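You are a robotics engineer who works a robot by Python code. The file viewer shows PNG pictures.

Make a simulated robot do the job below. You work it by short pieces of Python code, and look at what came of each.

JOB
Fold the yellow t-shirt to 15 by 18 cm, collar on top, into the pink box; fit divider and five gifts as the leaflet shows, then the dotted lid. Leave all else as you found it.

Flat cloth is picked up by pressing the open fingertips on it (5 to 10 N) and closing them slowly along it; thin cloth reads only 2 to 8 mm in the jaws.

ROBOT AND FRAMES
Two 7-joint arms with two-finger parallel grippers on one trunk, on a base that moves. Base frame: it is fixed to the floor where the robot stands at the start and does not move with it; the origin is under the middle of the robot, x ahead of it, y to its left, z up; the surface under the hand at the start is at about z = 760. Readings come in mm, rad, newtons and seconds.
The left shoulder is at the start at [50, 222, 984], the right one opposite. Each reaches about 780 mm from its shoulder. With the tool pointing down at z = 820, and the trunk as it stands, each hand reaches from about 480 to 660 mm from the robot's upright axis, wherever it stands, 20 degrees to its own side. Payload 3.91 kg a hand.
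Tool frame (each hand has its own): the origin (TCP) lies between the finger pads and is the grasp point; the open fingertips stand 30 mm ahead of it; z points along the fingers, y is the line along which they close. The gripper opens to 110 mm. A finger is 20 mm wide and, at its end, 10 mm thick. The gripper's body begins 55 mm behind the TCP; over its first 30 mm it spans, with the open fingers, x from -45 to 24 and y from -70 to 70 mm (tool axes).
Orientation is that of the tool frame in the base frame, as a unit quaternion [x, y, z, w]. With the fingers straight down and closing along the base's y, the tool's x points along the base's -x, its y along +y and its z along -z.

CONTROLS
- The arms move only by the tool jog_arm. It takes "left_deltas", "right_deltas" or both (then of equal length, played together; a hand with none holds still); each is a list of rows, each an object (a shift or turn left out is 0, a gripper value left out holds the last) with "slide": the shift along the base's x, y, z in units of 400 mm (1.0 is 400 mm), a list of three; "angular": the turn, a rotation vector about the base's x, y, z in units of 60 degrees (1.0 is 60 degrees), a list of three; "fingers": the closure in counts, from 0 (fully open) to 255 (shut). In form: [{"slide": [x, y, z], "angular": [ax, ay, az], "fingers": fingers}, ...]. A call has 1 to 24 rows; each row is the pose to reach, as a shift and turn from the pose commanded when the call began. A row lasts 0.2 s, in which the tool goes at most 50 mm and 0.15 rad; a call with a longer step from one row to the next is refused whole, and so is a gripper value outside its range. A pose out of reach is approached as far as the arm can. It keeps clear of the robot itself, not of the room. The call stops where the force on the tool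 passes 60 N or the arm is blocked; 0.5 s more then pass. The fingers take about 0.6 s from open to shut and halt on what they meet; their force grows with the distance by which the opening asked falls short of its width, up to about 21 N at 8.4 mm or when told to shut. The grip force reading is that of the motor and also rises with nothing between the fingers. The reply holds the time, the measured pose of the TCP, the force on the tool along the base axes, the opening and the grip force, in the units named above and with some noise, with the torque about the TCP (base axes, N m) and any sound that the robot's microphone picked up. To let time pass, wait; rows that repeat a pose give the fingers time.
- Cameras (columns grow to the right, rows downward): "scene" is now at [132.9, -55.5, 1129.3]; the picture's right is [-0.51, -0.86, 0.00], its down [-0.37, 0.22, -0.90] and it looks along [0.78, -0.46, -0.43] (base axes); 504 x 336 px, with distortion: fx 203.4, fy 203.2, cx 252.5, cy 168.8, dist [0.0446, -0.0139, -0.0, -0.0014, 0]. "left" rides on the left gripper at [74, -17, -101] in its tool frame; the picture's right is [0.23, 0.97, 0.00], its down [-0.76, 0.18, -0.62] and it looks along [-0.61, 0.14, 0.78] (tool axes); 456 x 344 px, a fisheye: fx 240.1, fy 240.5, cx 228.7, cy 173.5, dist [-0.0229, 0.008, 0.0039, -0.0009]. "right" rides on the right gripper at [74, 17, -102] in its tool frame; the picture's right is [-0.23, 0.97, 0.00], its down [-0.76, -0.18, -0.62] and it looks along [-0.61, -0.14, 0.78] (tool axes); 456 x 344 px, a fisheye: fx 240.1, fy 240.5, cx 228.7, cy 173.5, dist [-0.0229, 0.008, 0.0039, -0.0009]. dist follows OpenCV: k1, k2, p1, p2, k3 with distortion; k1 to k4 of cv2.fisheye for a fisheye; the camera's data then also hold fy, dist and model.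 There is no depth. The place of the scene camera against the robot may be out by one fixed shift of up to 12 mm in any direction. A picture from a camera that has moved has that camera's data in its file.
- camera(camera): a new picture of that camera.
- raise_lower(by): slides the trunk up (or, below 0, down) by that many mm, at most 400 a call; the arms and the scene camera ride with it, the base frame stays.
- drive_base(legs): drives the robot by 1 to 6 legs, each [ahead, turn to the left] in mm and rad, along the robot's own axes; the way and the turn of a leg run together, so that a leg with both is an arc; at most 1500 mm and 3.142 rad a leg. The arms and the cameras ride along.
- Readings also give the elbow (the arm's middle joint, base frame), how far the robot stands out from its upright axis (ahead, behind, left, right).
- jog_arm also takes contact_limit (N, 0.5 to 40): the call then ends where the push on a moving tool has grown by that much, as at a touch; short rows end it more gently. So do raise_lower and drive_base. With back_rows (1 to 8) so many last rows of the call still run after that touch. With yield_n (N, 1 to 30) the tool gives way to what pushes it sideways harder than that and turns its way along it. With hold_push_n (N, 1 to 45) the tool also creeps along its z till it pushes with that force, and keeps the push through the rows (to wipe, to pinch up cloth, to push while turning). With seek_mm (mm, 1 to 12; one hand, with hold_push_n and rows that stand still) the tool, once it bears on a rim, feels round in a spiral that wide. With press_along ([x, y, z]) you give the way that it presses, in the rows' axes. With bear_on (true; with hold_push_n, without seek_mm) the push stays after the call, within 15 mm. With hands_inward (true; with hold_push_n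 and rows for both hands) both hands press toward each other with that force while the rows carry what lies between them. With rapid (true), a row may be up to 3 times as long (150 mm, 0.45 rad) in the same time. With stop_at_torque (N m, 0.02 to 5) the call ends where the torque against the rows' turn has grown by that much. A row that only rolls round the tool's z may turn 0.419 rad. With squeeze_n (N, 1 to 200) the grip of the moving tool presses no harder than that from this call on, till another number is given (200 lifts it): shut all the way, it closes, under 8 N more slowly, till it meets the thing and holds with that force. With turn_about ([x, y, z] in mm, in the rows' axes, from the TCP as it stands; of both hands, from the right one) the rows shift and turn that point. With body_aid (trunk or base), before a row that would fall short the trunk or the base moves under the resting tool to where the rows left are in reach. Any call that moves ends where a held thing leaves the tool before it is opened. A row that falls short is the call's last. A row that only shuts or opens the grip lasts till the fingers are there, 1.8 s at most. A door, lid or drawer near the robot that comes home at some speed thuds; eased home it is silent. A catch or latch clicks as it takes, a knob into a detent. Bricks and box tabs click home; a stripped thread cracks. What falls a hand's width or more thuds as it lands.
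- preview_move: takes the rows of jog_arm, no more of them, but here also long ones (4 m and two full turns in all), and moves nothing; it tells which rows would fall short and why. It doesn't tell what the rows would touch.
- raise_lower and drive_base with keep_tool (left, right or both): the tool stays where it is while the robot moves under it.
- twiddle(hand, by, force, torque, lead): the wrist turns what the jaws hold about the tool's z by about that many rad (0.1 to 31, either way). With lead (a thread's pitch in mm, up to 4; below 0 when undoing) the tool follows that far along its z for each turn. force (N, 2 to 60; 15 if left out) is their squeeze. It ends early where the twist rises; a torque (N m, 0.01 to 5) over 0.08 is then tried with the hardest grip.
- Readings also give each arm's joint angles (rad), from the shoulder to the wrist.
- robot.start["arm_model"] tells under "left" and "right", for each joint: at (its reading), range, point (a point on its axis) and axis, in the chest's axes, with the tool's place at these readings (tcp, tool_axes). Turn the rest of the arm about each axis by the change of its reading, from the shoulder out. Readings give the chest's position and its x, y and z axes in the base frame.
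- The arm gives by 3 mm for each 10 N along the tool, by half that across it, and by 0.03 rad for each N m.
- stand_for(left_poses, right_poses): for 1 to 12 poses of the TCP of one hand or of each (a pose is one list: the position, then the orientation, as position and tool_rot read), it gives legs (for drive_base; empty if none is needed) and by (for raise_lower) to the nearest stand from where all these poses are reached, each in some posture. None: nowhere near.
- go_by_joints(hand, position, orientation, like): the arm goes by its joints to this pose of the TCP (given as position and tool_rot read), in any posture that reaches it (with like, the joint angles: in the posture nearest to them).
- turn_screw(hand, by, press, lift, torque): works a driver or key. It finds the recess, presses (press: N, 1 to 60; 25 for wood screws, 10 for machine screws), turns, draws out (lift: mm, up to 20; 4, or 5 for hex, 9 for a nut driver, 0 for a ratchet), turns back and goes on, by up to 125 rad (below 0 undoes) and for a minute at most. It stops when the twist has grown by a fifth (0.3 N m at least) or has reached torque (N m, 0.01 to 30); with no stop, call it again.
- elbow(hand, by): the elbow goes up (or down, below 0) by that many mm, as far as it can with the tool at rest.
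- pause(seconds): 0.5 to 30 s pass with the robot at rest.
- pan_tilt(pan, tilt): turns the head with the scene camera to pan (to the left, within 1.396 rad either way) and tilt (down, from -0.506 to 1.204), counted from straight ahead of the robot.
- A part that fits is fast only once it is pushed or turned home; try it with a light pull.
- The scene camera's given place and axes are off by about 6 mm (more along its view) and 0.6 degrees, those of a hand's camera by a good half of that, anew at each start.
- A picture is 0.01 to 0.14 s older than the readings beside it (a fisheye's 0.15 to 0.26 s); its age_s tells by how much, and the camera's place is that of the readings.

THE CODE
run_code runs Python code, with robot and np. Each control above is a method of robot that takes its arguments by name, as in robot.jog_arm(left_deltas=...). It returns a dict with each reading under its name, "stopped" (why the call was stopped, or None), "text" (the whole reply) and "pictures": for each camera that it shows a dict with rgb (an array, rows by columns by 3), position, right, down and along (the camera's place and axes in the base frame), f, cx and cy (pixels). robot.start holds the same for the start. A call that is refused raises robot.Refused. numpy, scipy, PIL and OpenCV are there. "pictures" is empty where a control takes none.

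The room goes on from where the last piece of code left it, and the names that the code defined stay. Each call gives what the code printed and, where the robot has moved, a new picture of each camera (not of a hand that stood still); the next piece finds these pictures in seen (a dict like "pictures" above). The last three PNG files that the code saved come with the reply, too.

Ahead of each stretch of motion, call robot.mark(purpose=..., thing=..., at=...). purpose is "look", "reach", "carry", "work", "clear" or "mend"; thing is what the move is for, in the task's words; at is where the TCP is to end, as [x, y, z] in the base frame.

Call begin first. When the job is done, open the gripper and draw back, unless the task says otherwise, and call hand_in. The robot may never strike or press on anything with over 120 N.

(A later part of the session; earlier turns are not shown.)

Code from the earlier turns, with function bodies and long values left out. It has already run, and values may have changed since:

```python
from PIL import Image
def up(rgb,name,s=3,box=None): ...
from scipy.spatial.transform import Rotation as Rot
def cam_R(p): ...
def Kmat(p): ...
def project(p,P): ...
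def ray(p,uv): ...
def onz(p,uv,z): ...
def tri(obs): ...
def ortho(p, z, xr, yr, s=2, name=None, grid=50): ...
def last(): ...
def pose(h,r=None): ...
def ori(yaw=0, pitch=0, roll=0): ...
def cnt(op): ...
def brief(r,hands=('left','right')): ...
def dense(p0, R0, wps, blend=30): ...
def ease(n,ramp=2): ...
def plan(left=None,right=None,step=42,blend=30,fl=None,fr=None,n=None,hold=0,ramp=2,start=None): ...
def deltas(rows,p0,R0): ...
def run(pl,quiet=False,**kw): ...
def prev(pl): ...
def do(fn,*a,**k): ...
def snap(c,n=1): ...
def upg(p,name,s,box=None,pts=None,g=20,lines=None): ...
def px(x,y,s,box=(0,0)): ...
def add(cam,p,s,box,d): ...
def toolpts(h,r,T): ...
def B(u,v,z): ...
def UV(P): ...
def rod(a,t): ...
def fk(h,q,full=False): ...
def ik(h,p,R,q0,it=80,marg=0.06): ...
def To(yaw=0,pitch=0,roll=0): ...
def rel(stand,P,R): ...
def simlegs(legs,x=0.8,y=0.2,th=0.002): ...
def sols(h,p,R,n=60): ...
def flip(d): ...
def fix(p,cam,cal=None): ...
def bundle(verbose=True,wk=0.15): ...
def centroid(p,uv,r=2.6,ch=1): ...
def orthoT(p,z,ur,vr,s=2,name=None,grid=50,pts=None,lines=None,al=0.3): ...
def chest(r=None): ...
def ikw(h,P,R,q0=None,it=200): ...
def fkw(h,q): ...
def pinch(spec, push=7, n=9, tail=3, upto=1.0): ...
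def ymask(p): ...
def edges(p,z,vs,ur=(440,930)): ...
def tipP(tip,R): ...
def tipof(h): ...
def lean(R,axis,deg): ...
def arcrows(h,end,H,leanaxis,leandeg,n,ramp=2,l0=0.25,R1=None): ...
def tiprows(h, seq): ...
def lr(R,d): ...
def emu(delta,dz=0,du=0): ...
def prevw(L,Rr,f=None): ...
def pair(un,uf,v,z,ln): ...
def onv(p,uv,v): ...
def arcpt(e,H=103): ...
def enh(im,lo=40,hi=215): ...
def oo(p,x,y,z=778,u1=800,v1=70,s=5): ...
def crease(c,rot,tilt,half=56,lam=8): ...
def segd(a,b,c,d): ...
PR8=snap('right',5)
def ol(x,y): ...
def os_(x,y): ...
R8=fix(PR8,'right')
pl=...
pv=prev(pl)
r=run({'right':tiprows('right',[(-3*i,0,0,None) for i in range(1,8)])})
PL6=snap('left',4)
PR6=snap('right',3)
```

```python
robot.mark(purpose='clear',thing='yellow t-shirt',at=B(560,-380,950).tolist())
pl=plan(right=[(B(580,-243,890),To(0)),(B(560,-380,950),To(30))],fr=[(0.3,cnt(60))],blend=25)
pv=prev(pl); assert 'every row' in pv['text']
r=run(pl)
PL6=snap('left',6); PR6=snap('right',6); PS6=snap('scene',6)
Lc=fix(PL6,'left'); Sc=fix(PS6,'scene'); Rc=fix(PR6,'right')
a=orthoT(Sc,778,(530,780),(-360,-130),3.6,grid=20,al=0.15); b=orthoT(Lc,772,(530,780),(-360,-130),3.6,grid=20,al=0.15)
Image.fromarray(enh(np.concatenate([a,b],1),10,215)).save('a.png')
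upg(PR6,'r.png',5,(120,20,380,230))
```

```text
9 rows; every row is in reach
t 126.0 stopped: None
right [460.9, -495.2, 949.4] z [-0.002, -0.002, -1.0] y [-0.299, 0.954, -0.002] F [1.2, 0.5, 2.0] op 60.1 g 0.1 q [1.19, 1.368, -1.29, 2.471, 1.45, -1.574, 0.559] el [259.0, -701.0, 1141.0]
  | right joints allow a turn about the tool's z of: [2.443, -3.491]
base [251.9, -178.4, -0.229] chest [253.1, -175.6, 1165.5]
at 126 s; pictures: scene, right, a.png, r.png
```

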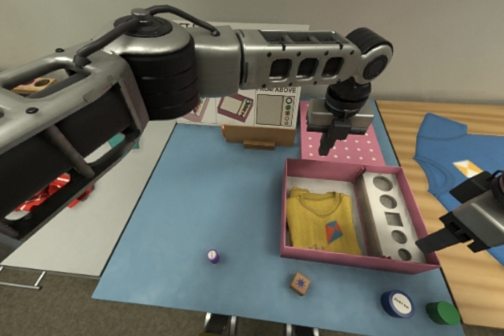

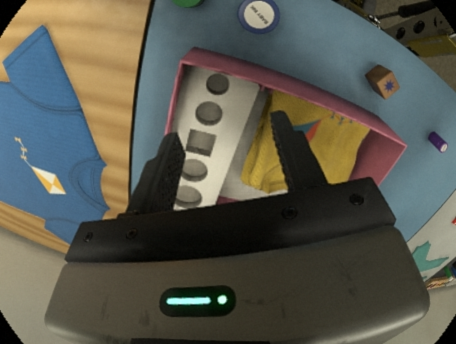

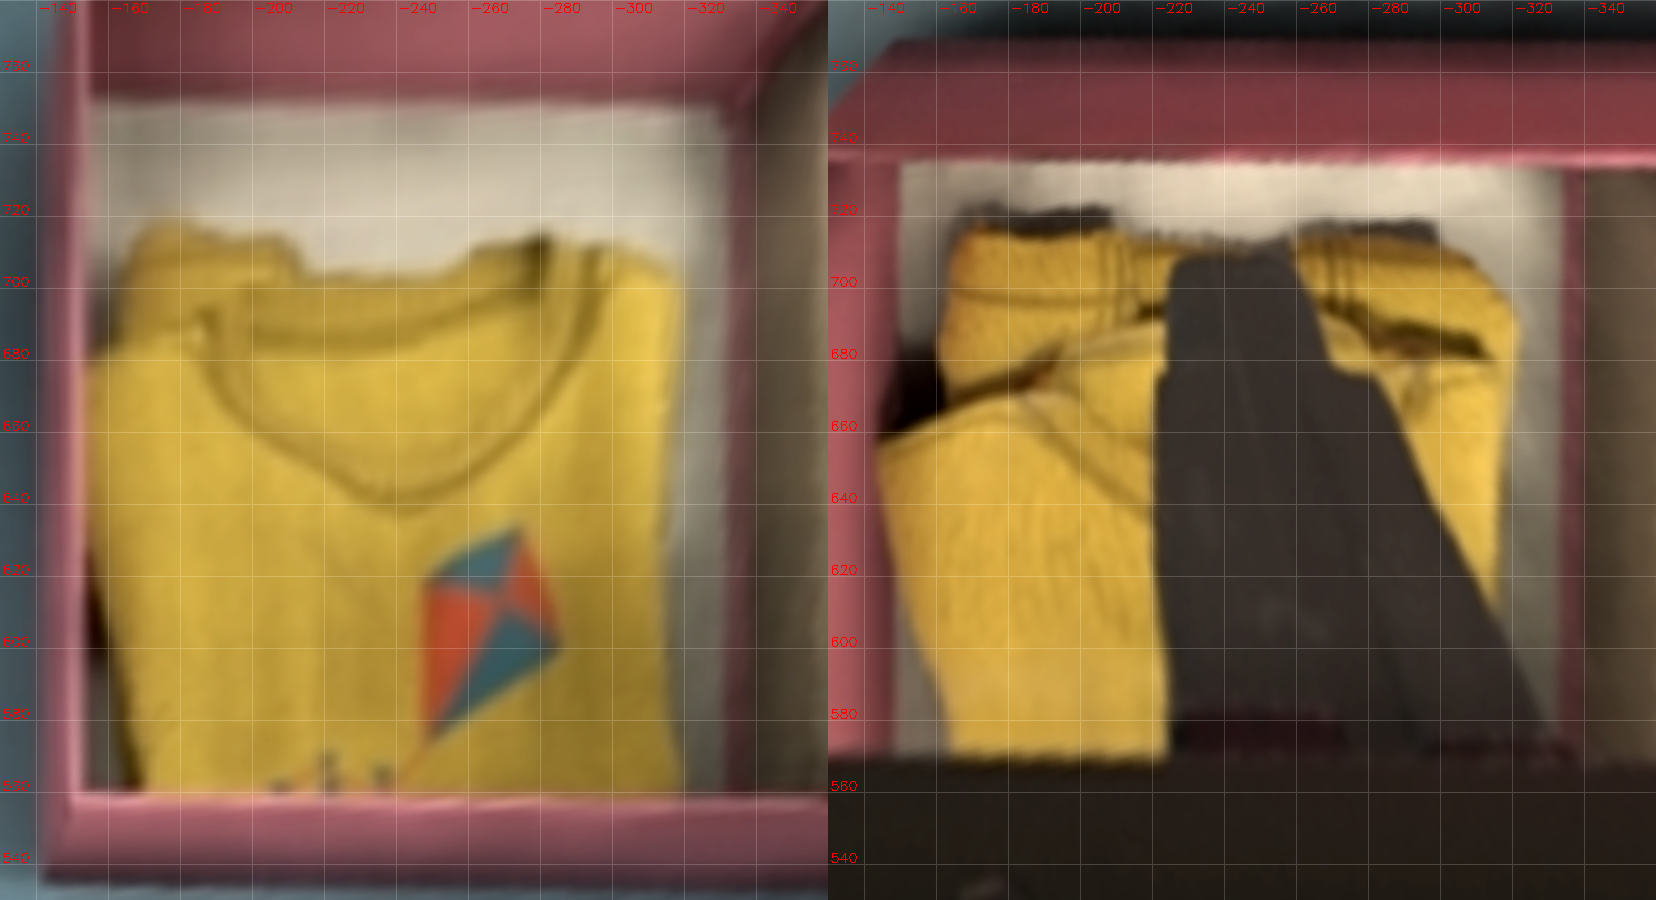

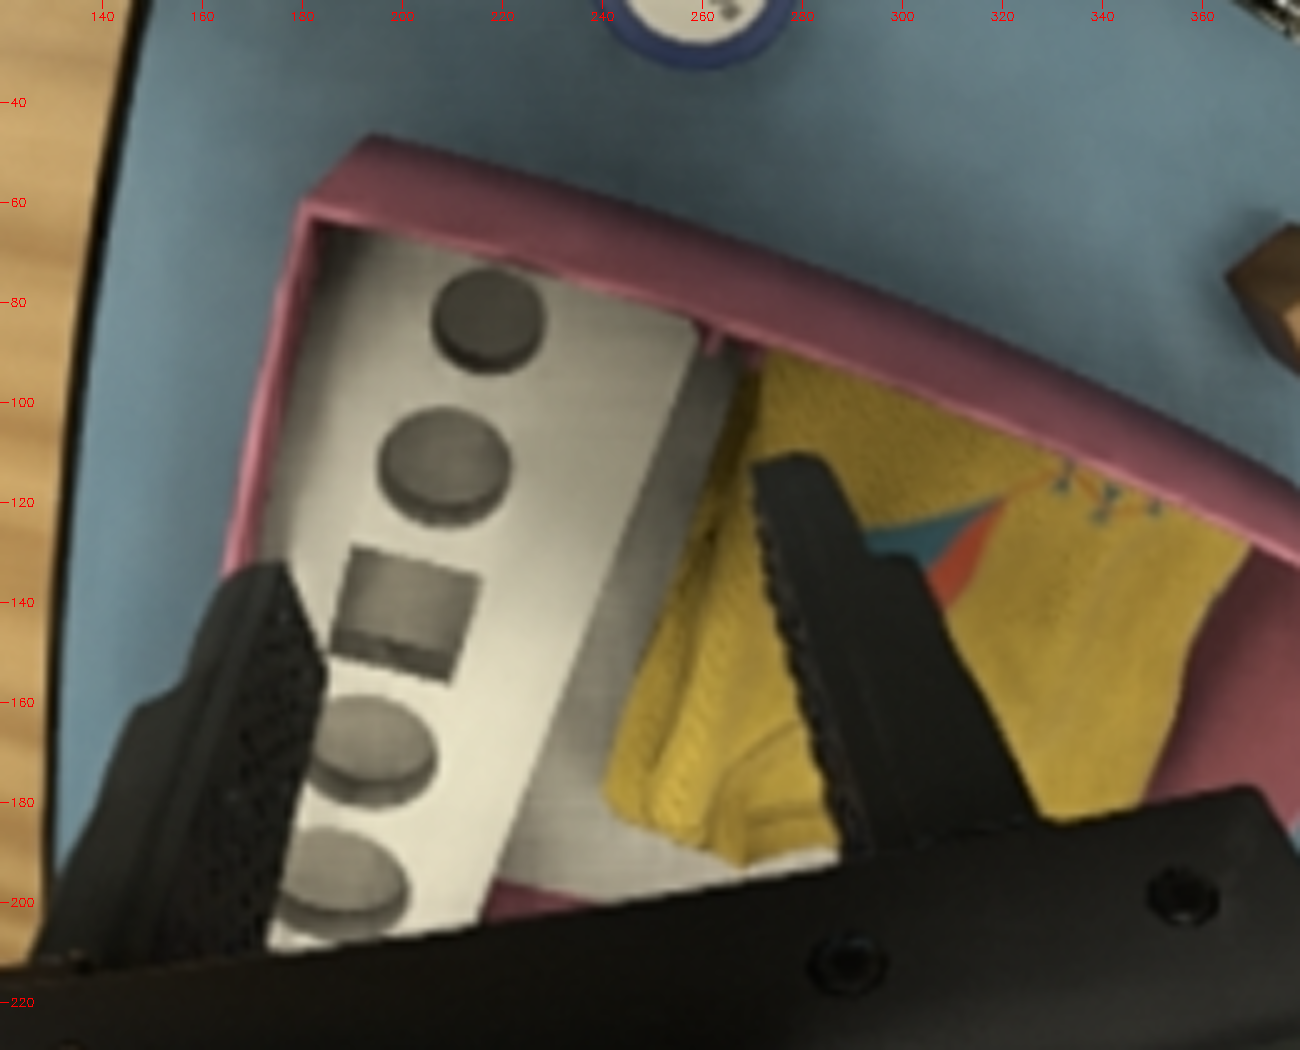

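```python
robot.mark(purpose='mend',thing='yellow t-shirt: draw in the left shoulder',at=B(666,-164,811).tolist())
pl=plan(left=[(B(668,-168,895),To(-92)),(B(667,-164,860),To(-90)),(B(667,-164,811),To(-90))],fl=cnt(34),blend=15)
pv=prev(pl); assert 'every row' in pv['text']
r=run(pl); print(UV(tipof('left')))
PR6=snap('right',4); PS6=snap('scene',4)
a=upg(PR6,None,7,(290,90,420,200)); b=upg(PS6,None,7,(265,150,375,260)); Image.fromarray(np.concatenate([a,b],1)).save('o.png')
```

```text
17 rows; every row is in reach
t 129.8 stopped: None
left [614.0, -308.4, 810.4] z [0.002, 0.007, -1.0] y [0.974, -0.226, 0.001] F [-0.1, 0.0, 1.0] op 34.1 g 0.0 q [1.347, 0.063, -1.861, 1.487, 1.363, -1.262, -0.079] el [635.0, -37.0, 1094.0]
  | left joints allow a turn about the tool's z of: [2.793, -3.142]
base [251.9, -178.4, -0.229] chest [253.3, -175.5, 1164.9]
[ 667.23 -163.91  780.4 ]
at 130 s; pictures: scene, left, o.png
```

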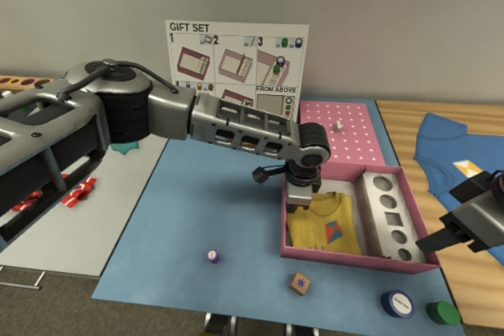

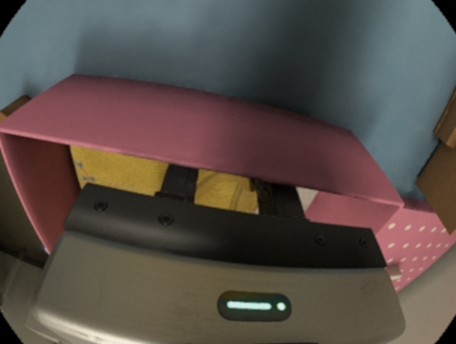

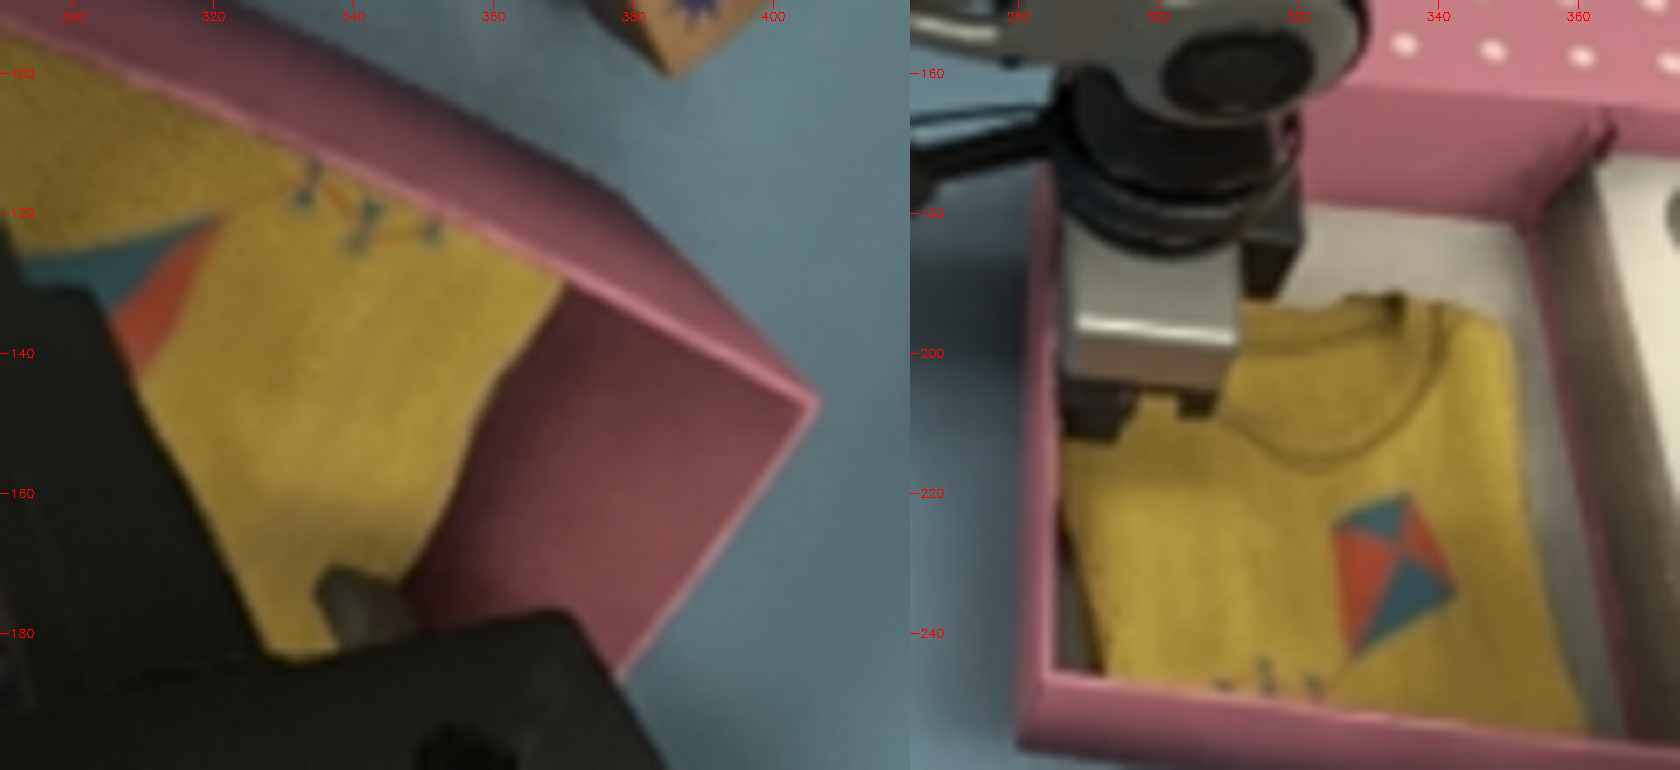

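```python
r=run({'left':tiprows('left',[(0,0,-1,29),(0,0,-1.5,24),(0,0,-1.5,19),(0,0,-1.5,14),(0,0,-1.5,9),(0,0,-1.5,4),(0,0,-1.5,0),(0,0,-1.5,0),(0,0,-1.5,0)])}); print(UV(tipof('left')))
PR6=snap('right',4); PS6=snap('scene',4)
a=upg(PR6,None,7,(290,90,420,200)); b=upg(PS6,None,7,(265,150,375,260)); Image.fromarray(np.concatenate([a,b],1)).save('o.png')
```

```text
t 133.3 stopped: None
left [613.7, -308.2, 809.8] z [0.002, 0.007, -1.0] y [0.974, -0.226, 0.001] F [-0.6, -0.8, 1.5] op 2.3 g 20.9 q [1.347, 0.063, -1.861, 1.487, 1.361, -1.262, -0.077] el [634.0, -37.0, 1093.0]
  | left joints allow a turn about the tool's z of: [2.793, -3.142]
base [251.9, -178.5, -0.229] chest [253.3, -175.5, 1165.0]
[ 666.89 -163.78  779.8 ]
at 133 s; pictures: scene, left, o.png
```

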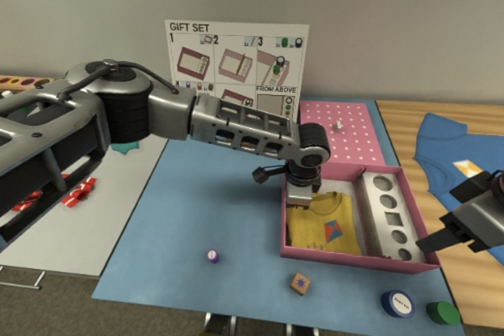

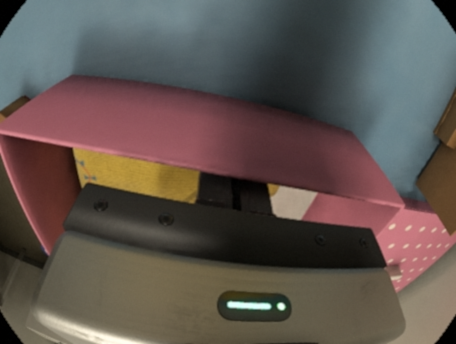

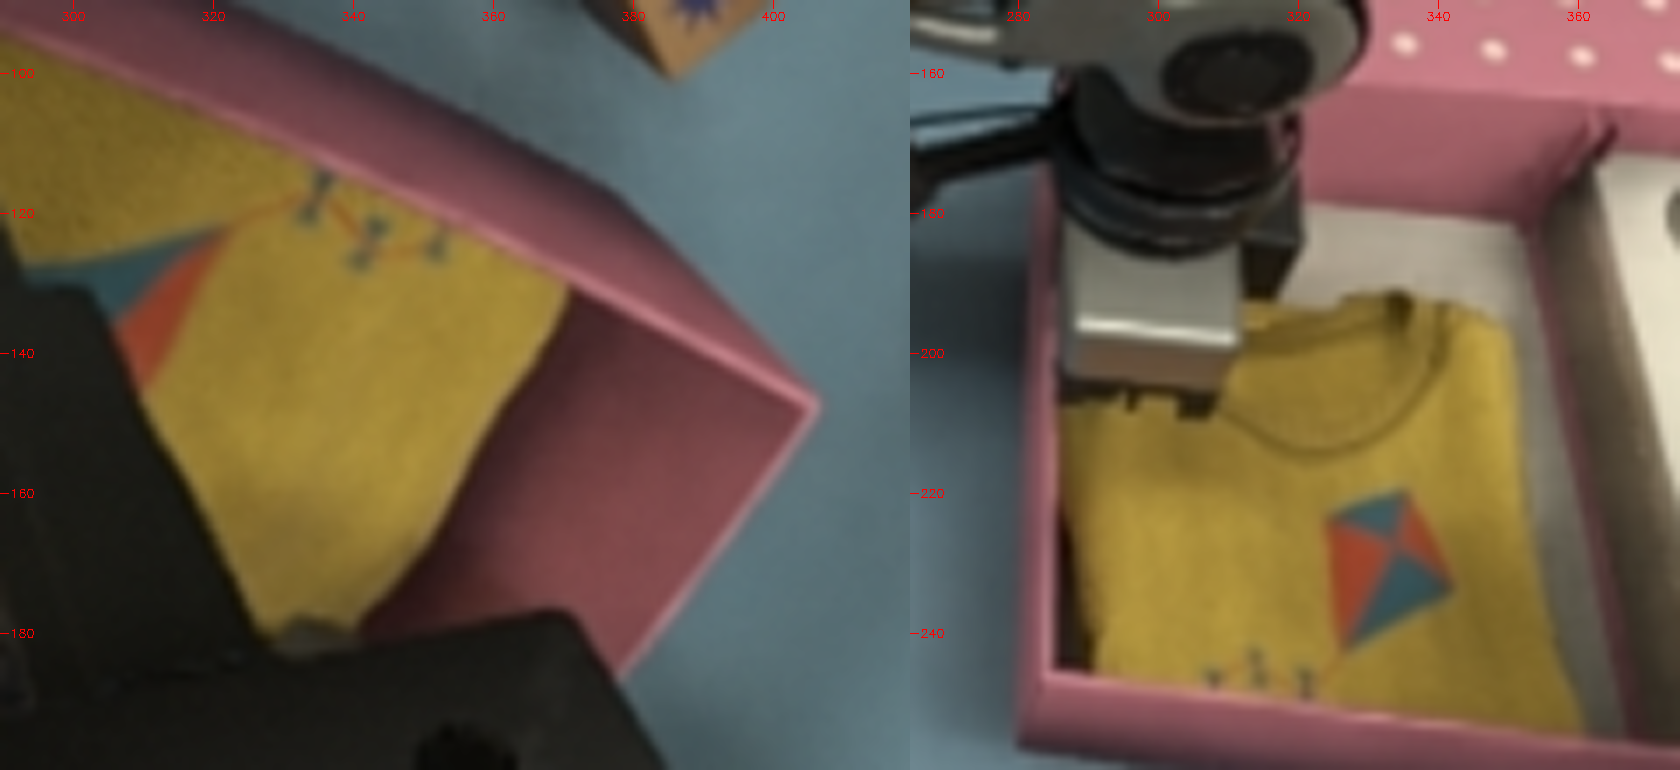

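```python
R0=To(-90); yw=lambda d:Rot.from_euler('z',d,degrees=True)*R0
r=run({'left':tiprows('left',[(0,-1,6,None),(0,-6,11,None,yw(-2)),(0,-12,12,None,yw(-5)),(0,-18,10,None,yw(-7)),(0,-21,5,None,yw(-8))])}); print(UV(tipof('left')))
PR6=snap('right',4); PS6=snap('scene',4); PL6=snap('left',3)
a=upg(PR6,None,5,(220,70,420,210)); b=upg(PS6,None,7,(270,160,380,260)); Image.fromarray(np.concatenate([a,b],1)).save('o.png')
upg(PL6,'l.png',3)
```

```text
t 134.7 stopped: None
left [609.4, -328.9, 814.0] z [0.001, -0.002, -1.0] y [0.936, -0.352, 0.002] F [-0.7, -0.1, 0.4] op 2.3 g 21.0 q [1.346, 0.002, -1.848, 1.426, 1.377, -1.271, -0.213] el [630.0, -55.0, 1093.0]
  | left joints allow a turn about the tool's z of: [2.793, -3.316]
base [251.9, -178.4, -0.229] chest [253.3, -175.6, 1165.0]
[ 667.33 -185.17  784.  ]
at 135 s; pictures: scene, left, o.png, l.png
```

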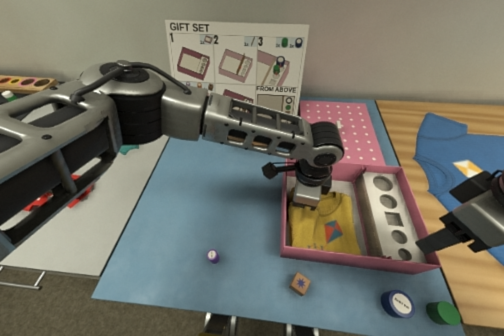

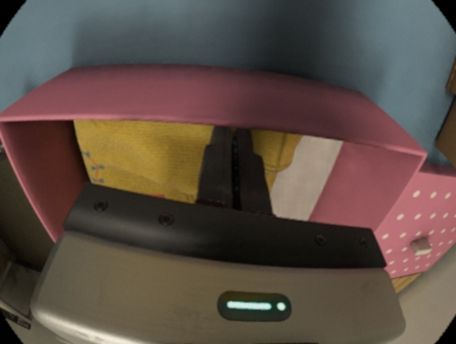

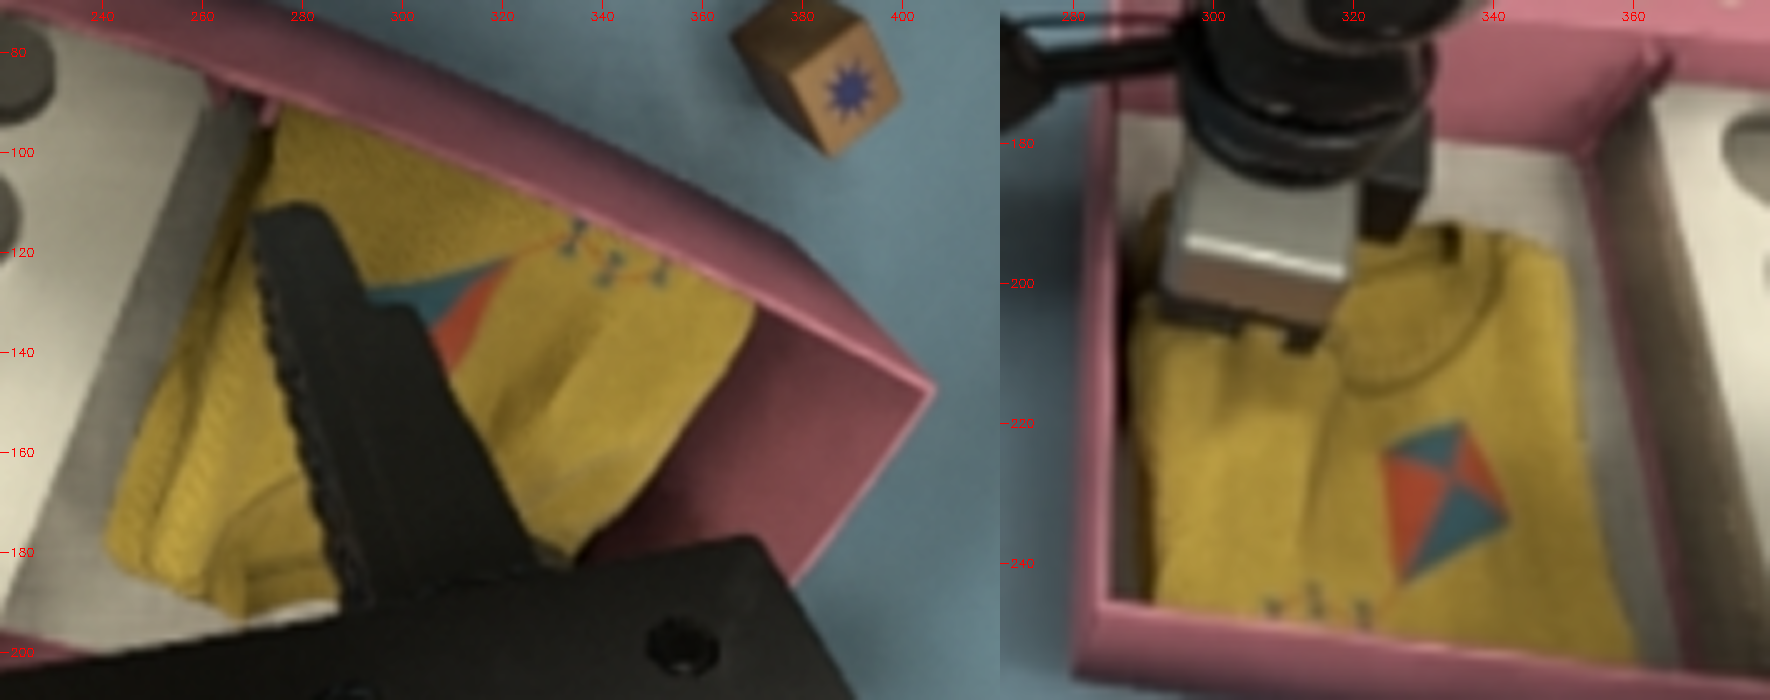

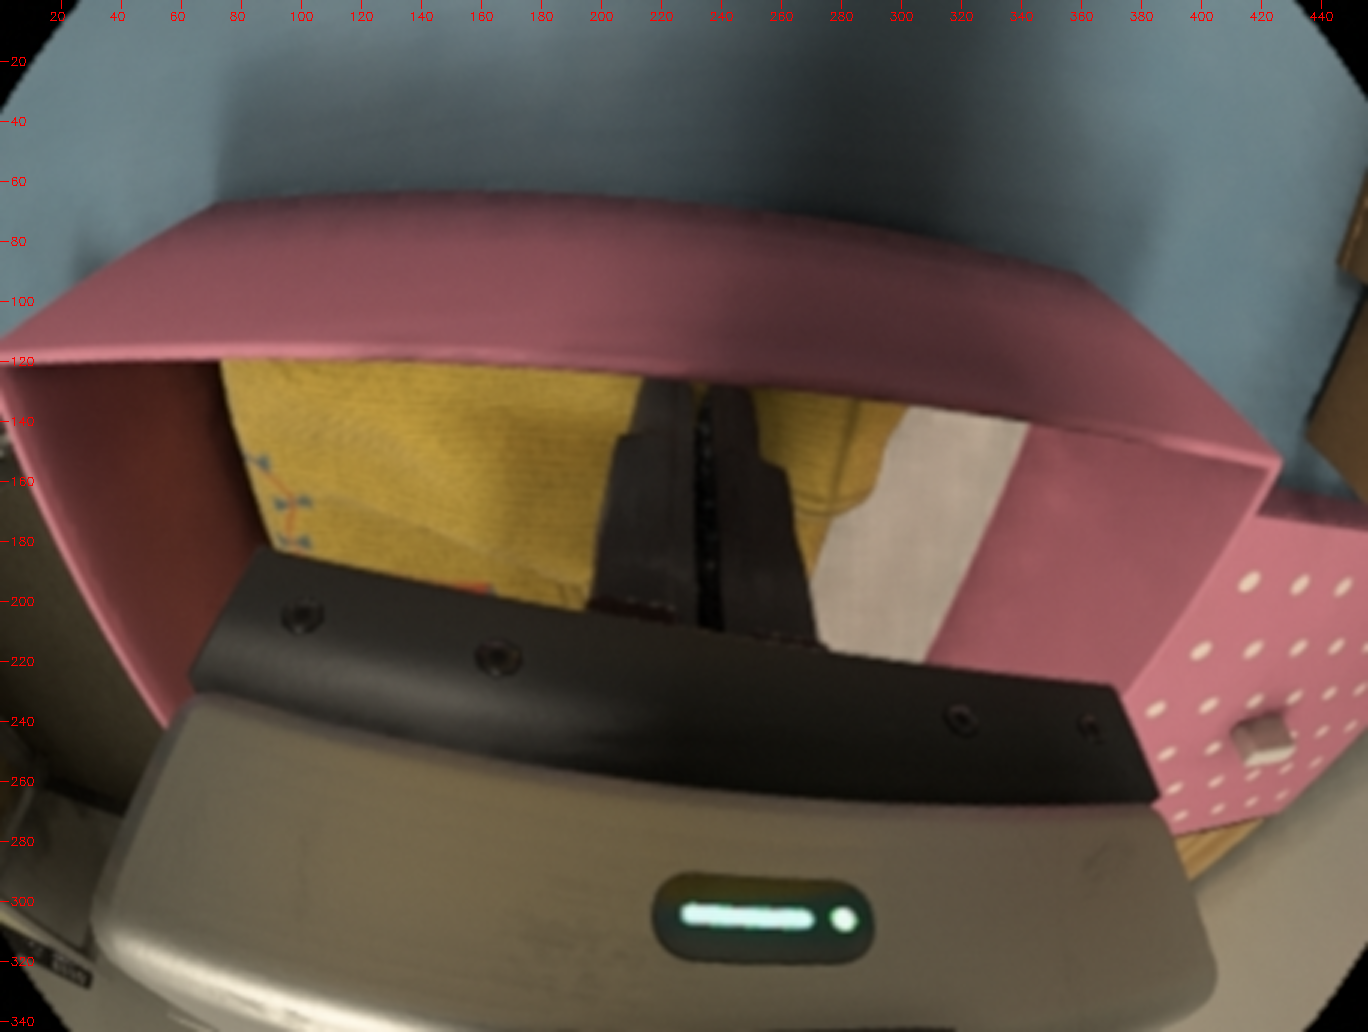

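```python
robot.mark(purpose='clear',thing='yellow t-shirt',at=B(780,-120,930).tolist())
Rn=yw(-8)
r=run({'left':tiprows('left',[(0,0,-1,12,Rn),(2,0,-1,16,Rn),(10,-1,0,16,Rn),(19,-2,2,16,Rn),(25,-2,12,16,Rn),(27,-1,38,16,Rn),(32,4,68,20,yw(-6)),(52,20,98,24,yw(-4)),(84,45,113,28,yw(-2)),(110,64,117,30,R0)])}); print(UV(tipof('left')))
PL6=snap('left',6); PR6=snap('right',6); PS6=snap('scene',8)
Lc=fix(PL6,'left'); Sc=fix(PS6,'scene'); Rc=fix(PR6,'right')
a=orthoT(Sc,778,(530,780),(-360,-130),3.6,grid=20,al=0.15); b=orthoT(Rc,778,(530,780),(-360,-130),3.6,grid=20,al=0.15)
Image.fromarray(enh(np.concatenate([a,b],1),10,215)).save('a.png')
upg(PL6,'l.png',3)
```

```text
t 137.7 stopped: None
left [730.4, -290.7, 931.3] z [0.001, -0.002, -1.0] y [0.974, -0.226, 0.002] F [-1.1, 0.0, 0.0] op 31.2 g 0.0 q [1.538, 0.147, -1.67, 1.262, 1.571, -1.457, -0.45] el [647.0, -15.0, 1153.0]
  | left joints allow a turn about the tool's z of: [2.443, -3.491]
base [251.9, -178.5, -0.229] chest [253.3, -175.7, 1164.7]
[ 776.81 -121.02  901.3 ]
at 138 s; pictures: scene, left, a.png, l.png
```

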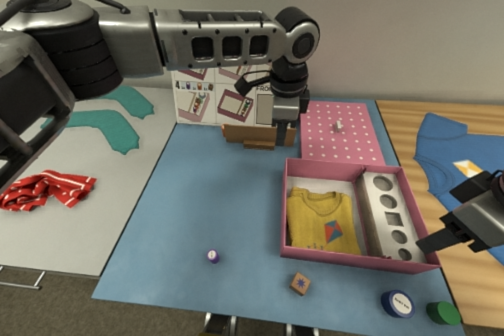

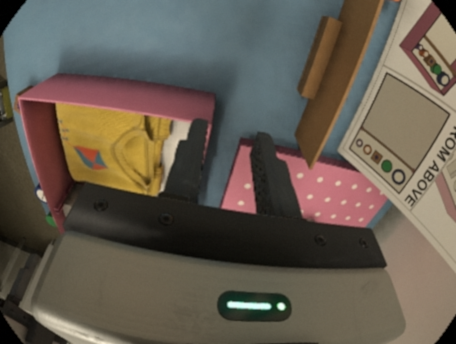

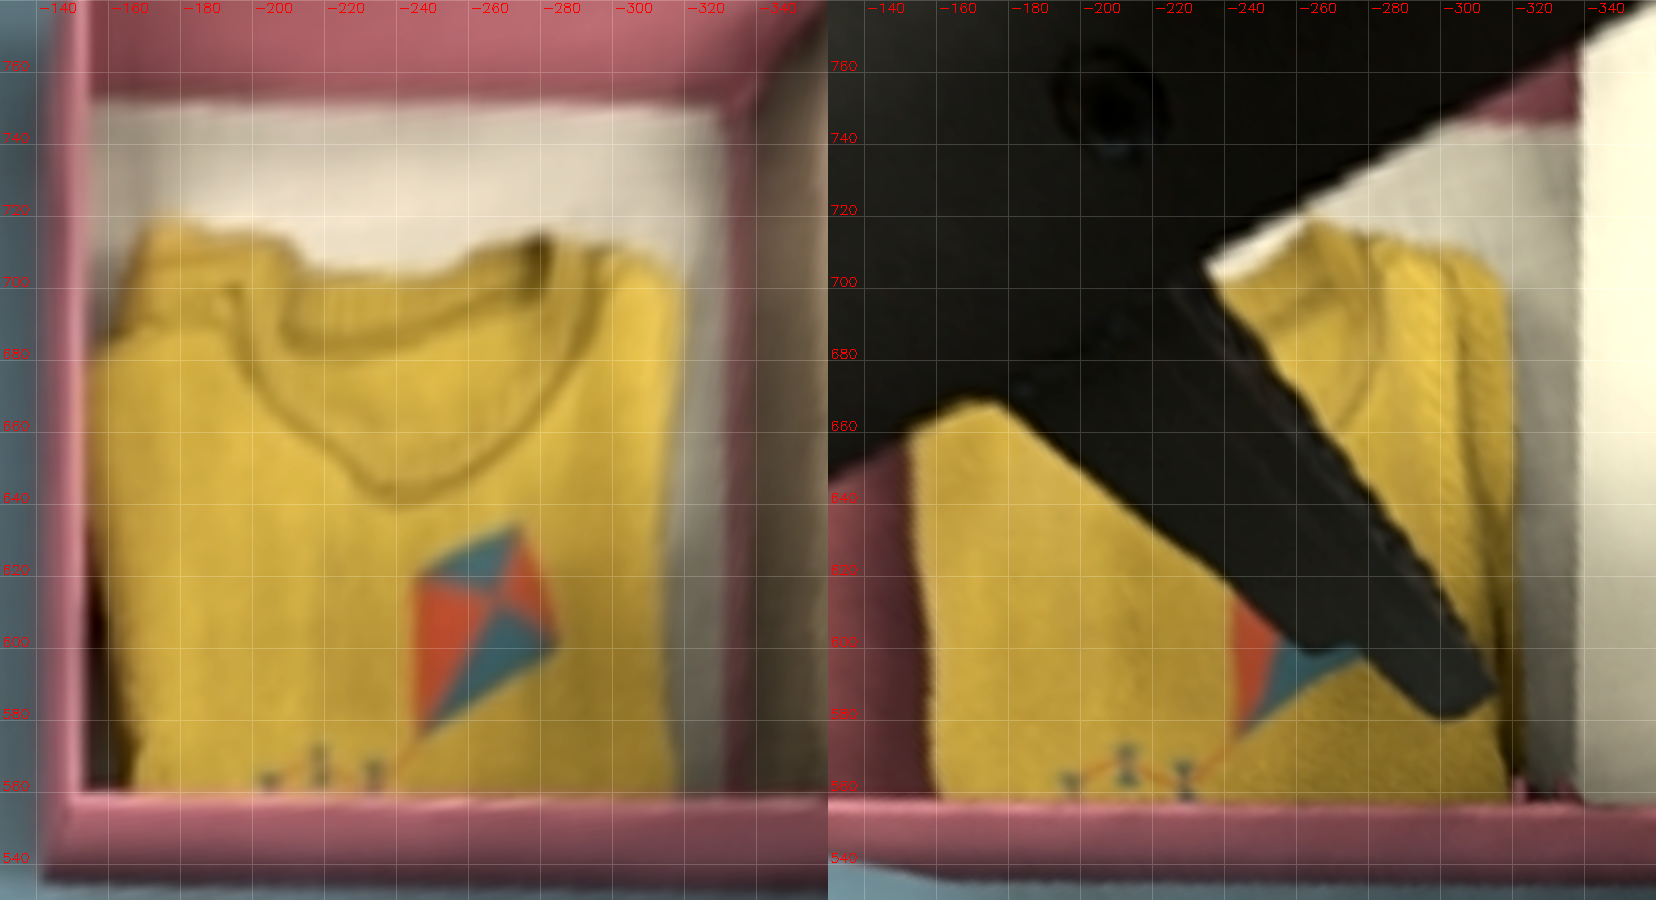

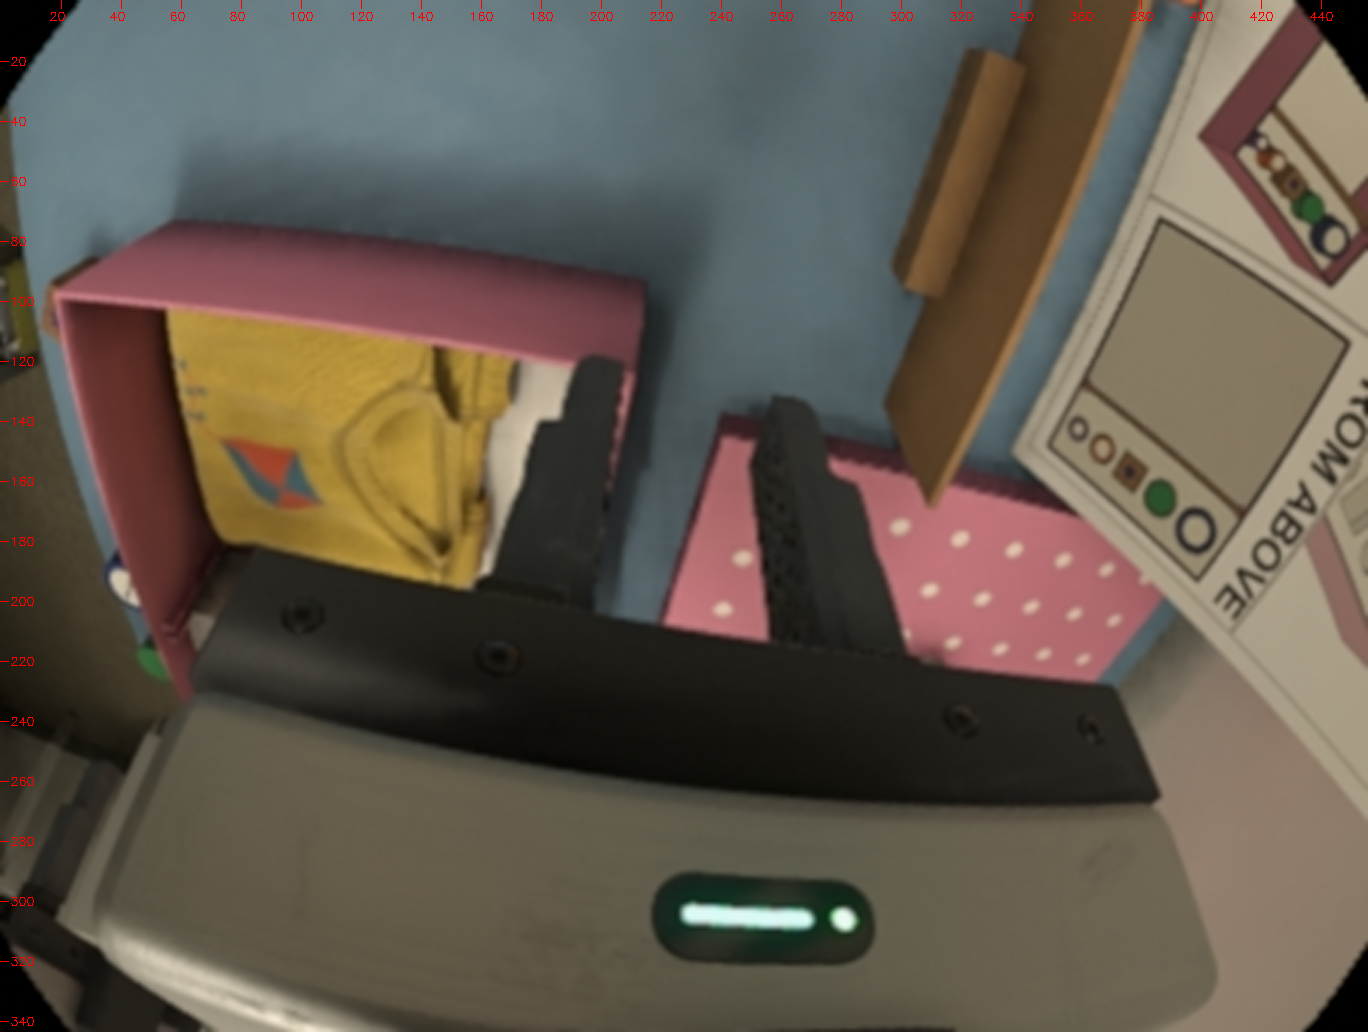

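```python
PLd2=PL6
robot.mark(purpose='mend',thing='yellow t-shirt: square it against the box wall',at=B(620,-192,805).tolist())
pl=plan(right=[(B(615,-225,895),To(85)),(B(620,-207,865),To(90)),(B(620,-207,809),To(90))],fr=cnt(66),blend=18)
pv=prev(pl); assert 'every row' in pv['text']
r=run(pl,quiet=True); print(r['right_ft_force'],UV(tipof('right')))
r=run({'right':tiprows('right',[(0,0,-2,None),(0,0,-3.5,None),(0,0,-3.5,None),(0,0,-3.5,None)])},quiet=True); print(r['right_ft_force'],UV(tipof('right')))
PR6=snap('right',3); upg(PR6,'r.png',3)
```

```text
12 rows; every row is in reach
[0.9, 1.0, 1.5] [ 619.97 -206.66  779.  ]
[-0.1, 0.4, 2.5] [ 619.81 -206.82  776.1 ]
at 141 s; pictures: scene, right, r.png
```

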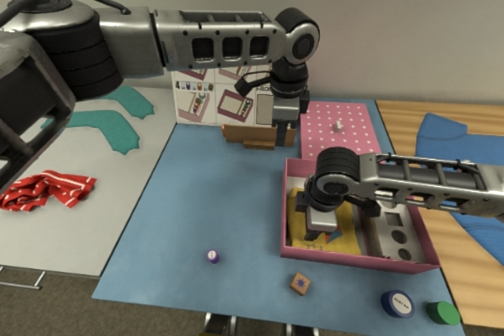

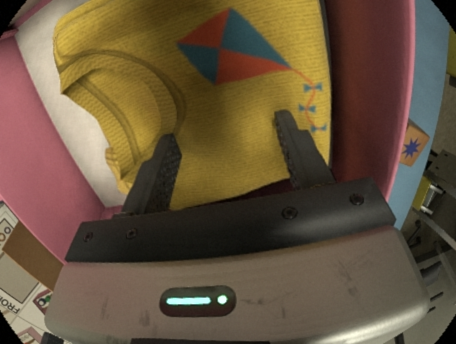

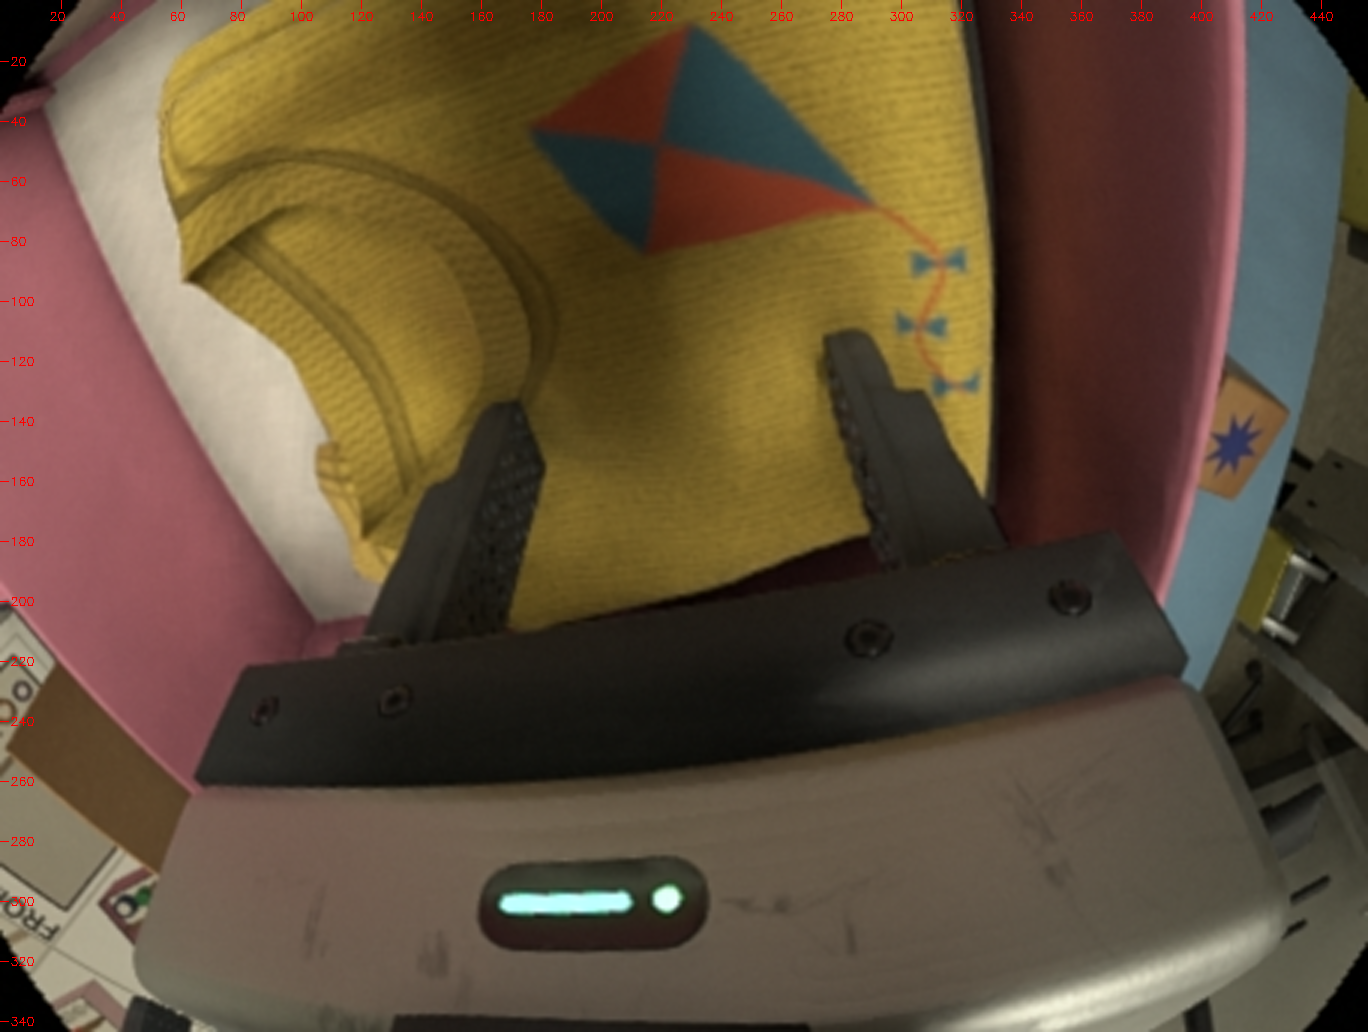

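```python
print(UV(tipof('right')), UV(pose('left')[0]))
```

```text
[ 619.81 -206.82  776.1 ] [ 776.54 -120.93  931.1 ]
at 141 s; pictures: none, as the robot has not moved
```

```python
ps=fix(snap('scene',4),'scene'); pr=fix(snap('right',3),'right'); pl_=fix(snap('left',3),'left')
orthoT(ps,785,(430,1100),(-500,130),1.6,'a.png')
upg(pr,'b.png',2.2); upg(pl_,'c.png',2.2)
print(last()['text'])
```

```text
time_s: 141.3
left_position: [730.2, -290.6, 931.1]
left_tool_rot: [0.783, 0.622, 0.0, 0.001]
left_ft_force: [-1.2, -0.2, 0.1]
left_mean force: [-1.11, -0.24, 0.06]
left_torque: [-0.03, -0.22, -0.02]
left_opening: 31.2
left_grasp_force: 0.1
left_joint angles: [1.536, 0.145, -1.672, 1.262, 1.571, -1.457, -0.45]
left_elbow: [647.0, -15.0, 1153.0]
right_position: [558.3, -339.4, 806.1]
right_tool_rot: [-0.624, 0.782, -0.001, -0.001]
right_ft_force: [-0.1, 0.4, 2.5]
right_mean force: [-0.08, 0.51, 2.52]
right_torque: [-0.09, 0.03, 0.06]
right_opening: 65.8
right_grasp_force: 0.1
right_joint angles: [1.058, 0.581, -1.597, 1.972, 1.052, -1.466, -0.15]
right_elbow: [438.0, -598.0, 1037.0]
right joints allow a turn about the tool's z of: [3.665, -2.967]
trunk travel left (down, up): [-407.0, 75.0]
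robot x, y, heading: [251.9, -178.5, -0.229]
stands out: [550.0, 290.0, 310.0, 420.0]
chest position: [253.3, -175.5, 1165.4]
chest axes: [[0.9736, -0.2282, 0.0], [0.2282, 0.9736, 0.0], [0.0, 0.0, 1.0]]
head pan, tilt: [0.119, 0.949]
at 141 s; pictures: a.png, b.png, c.png
```

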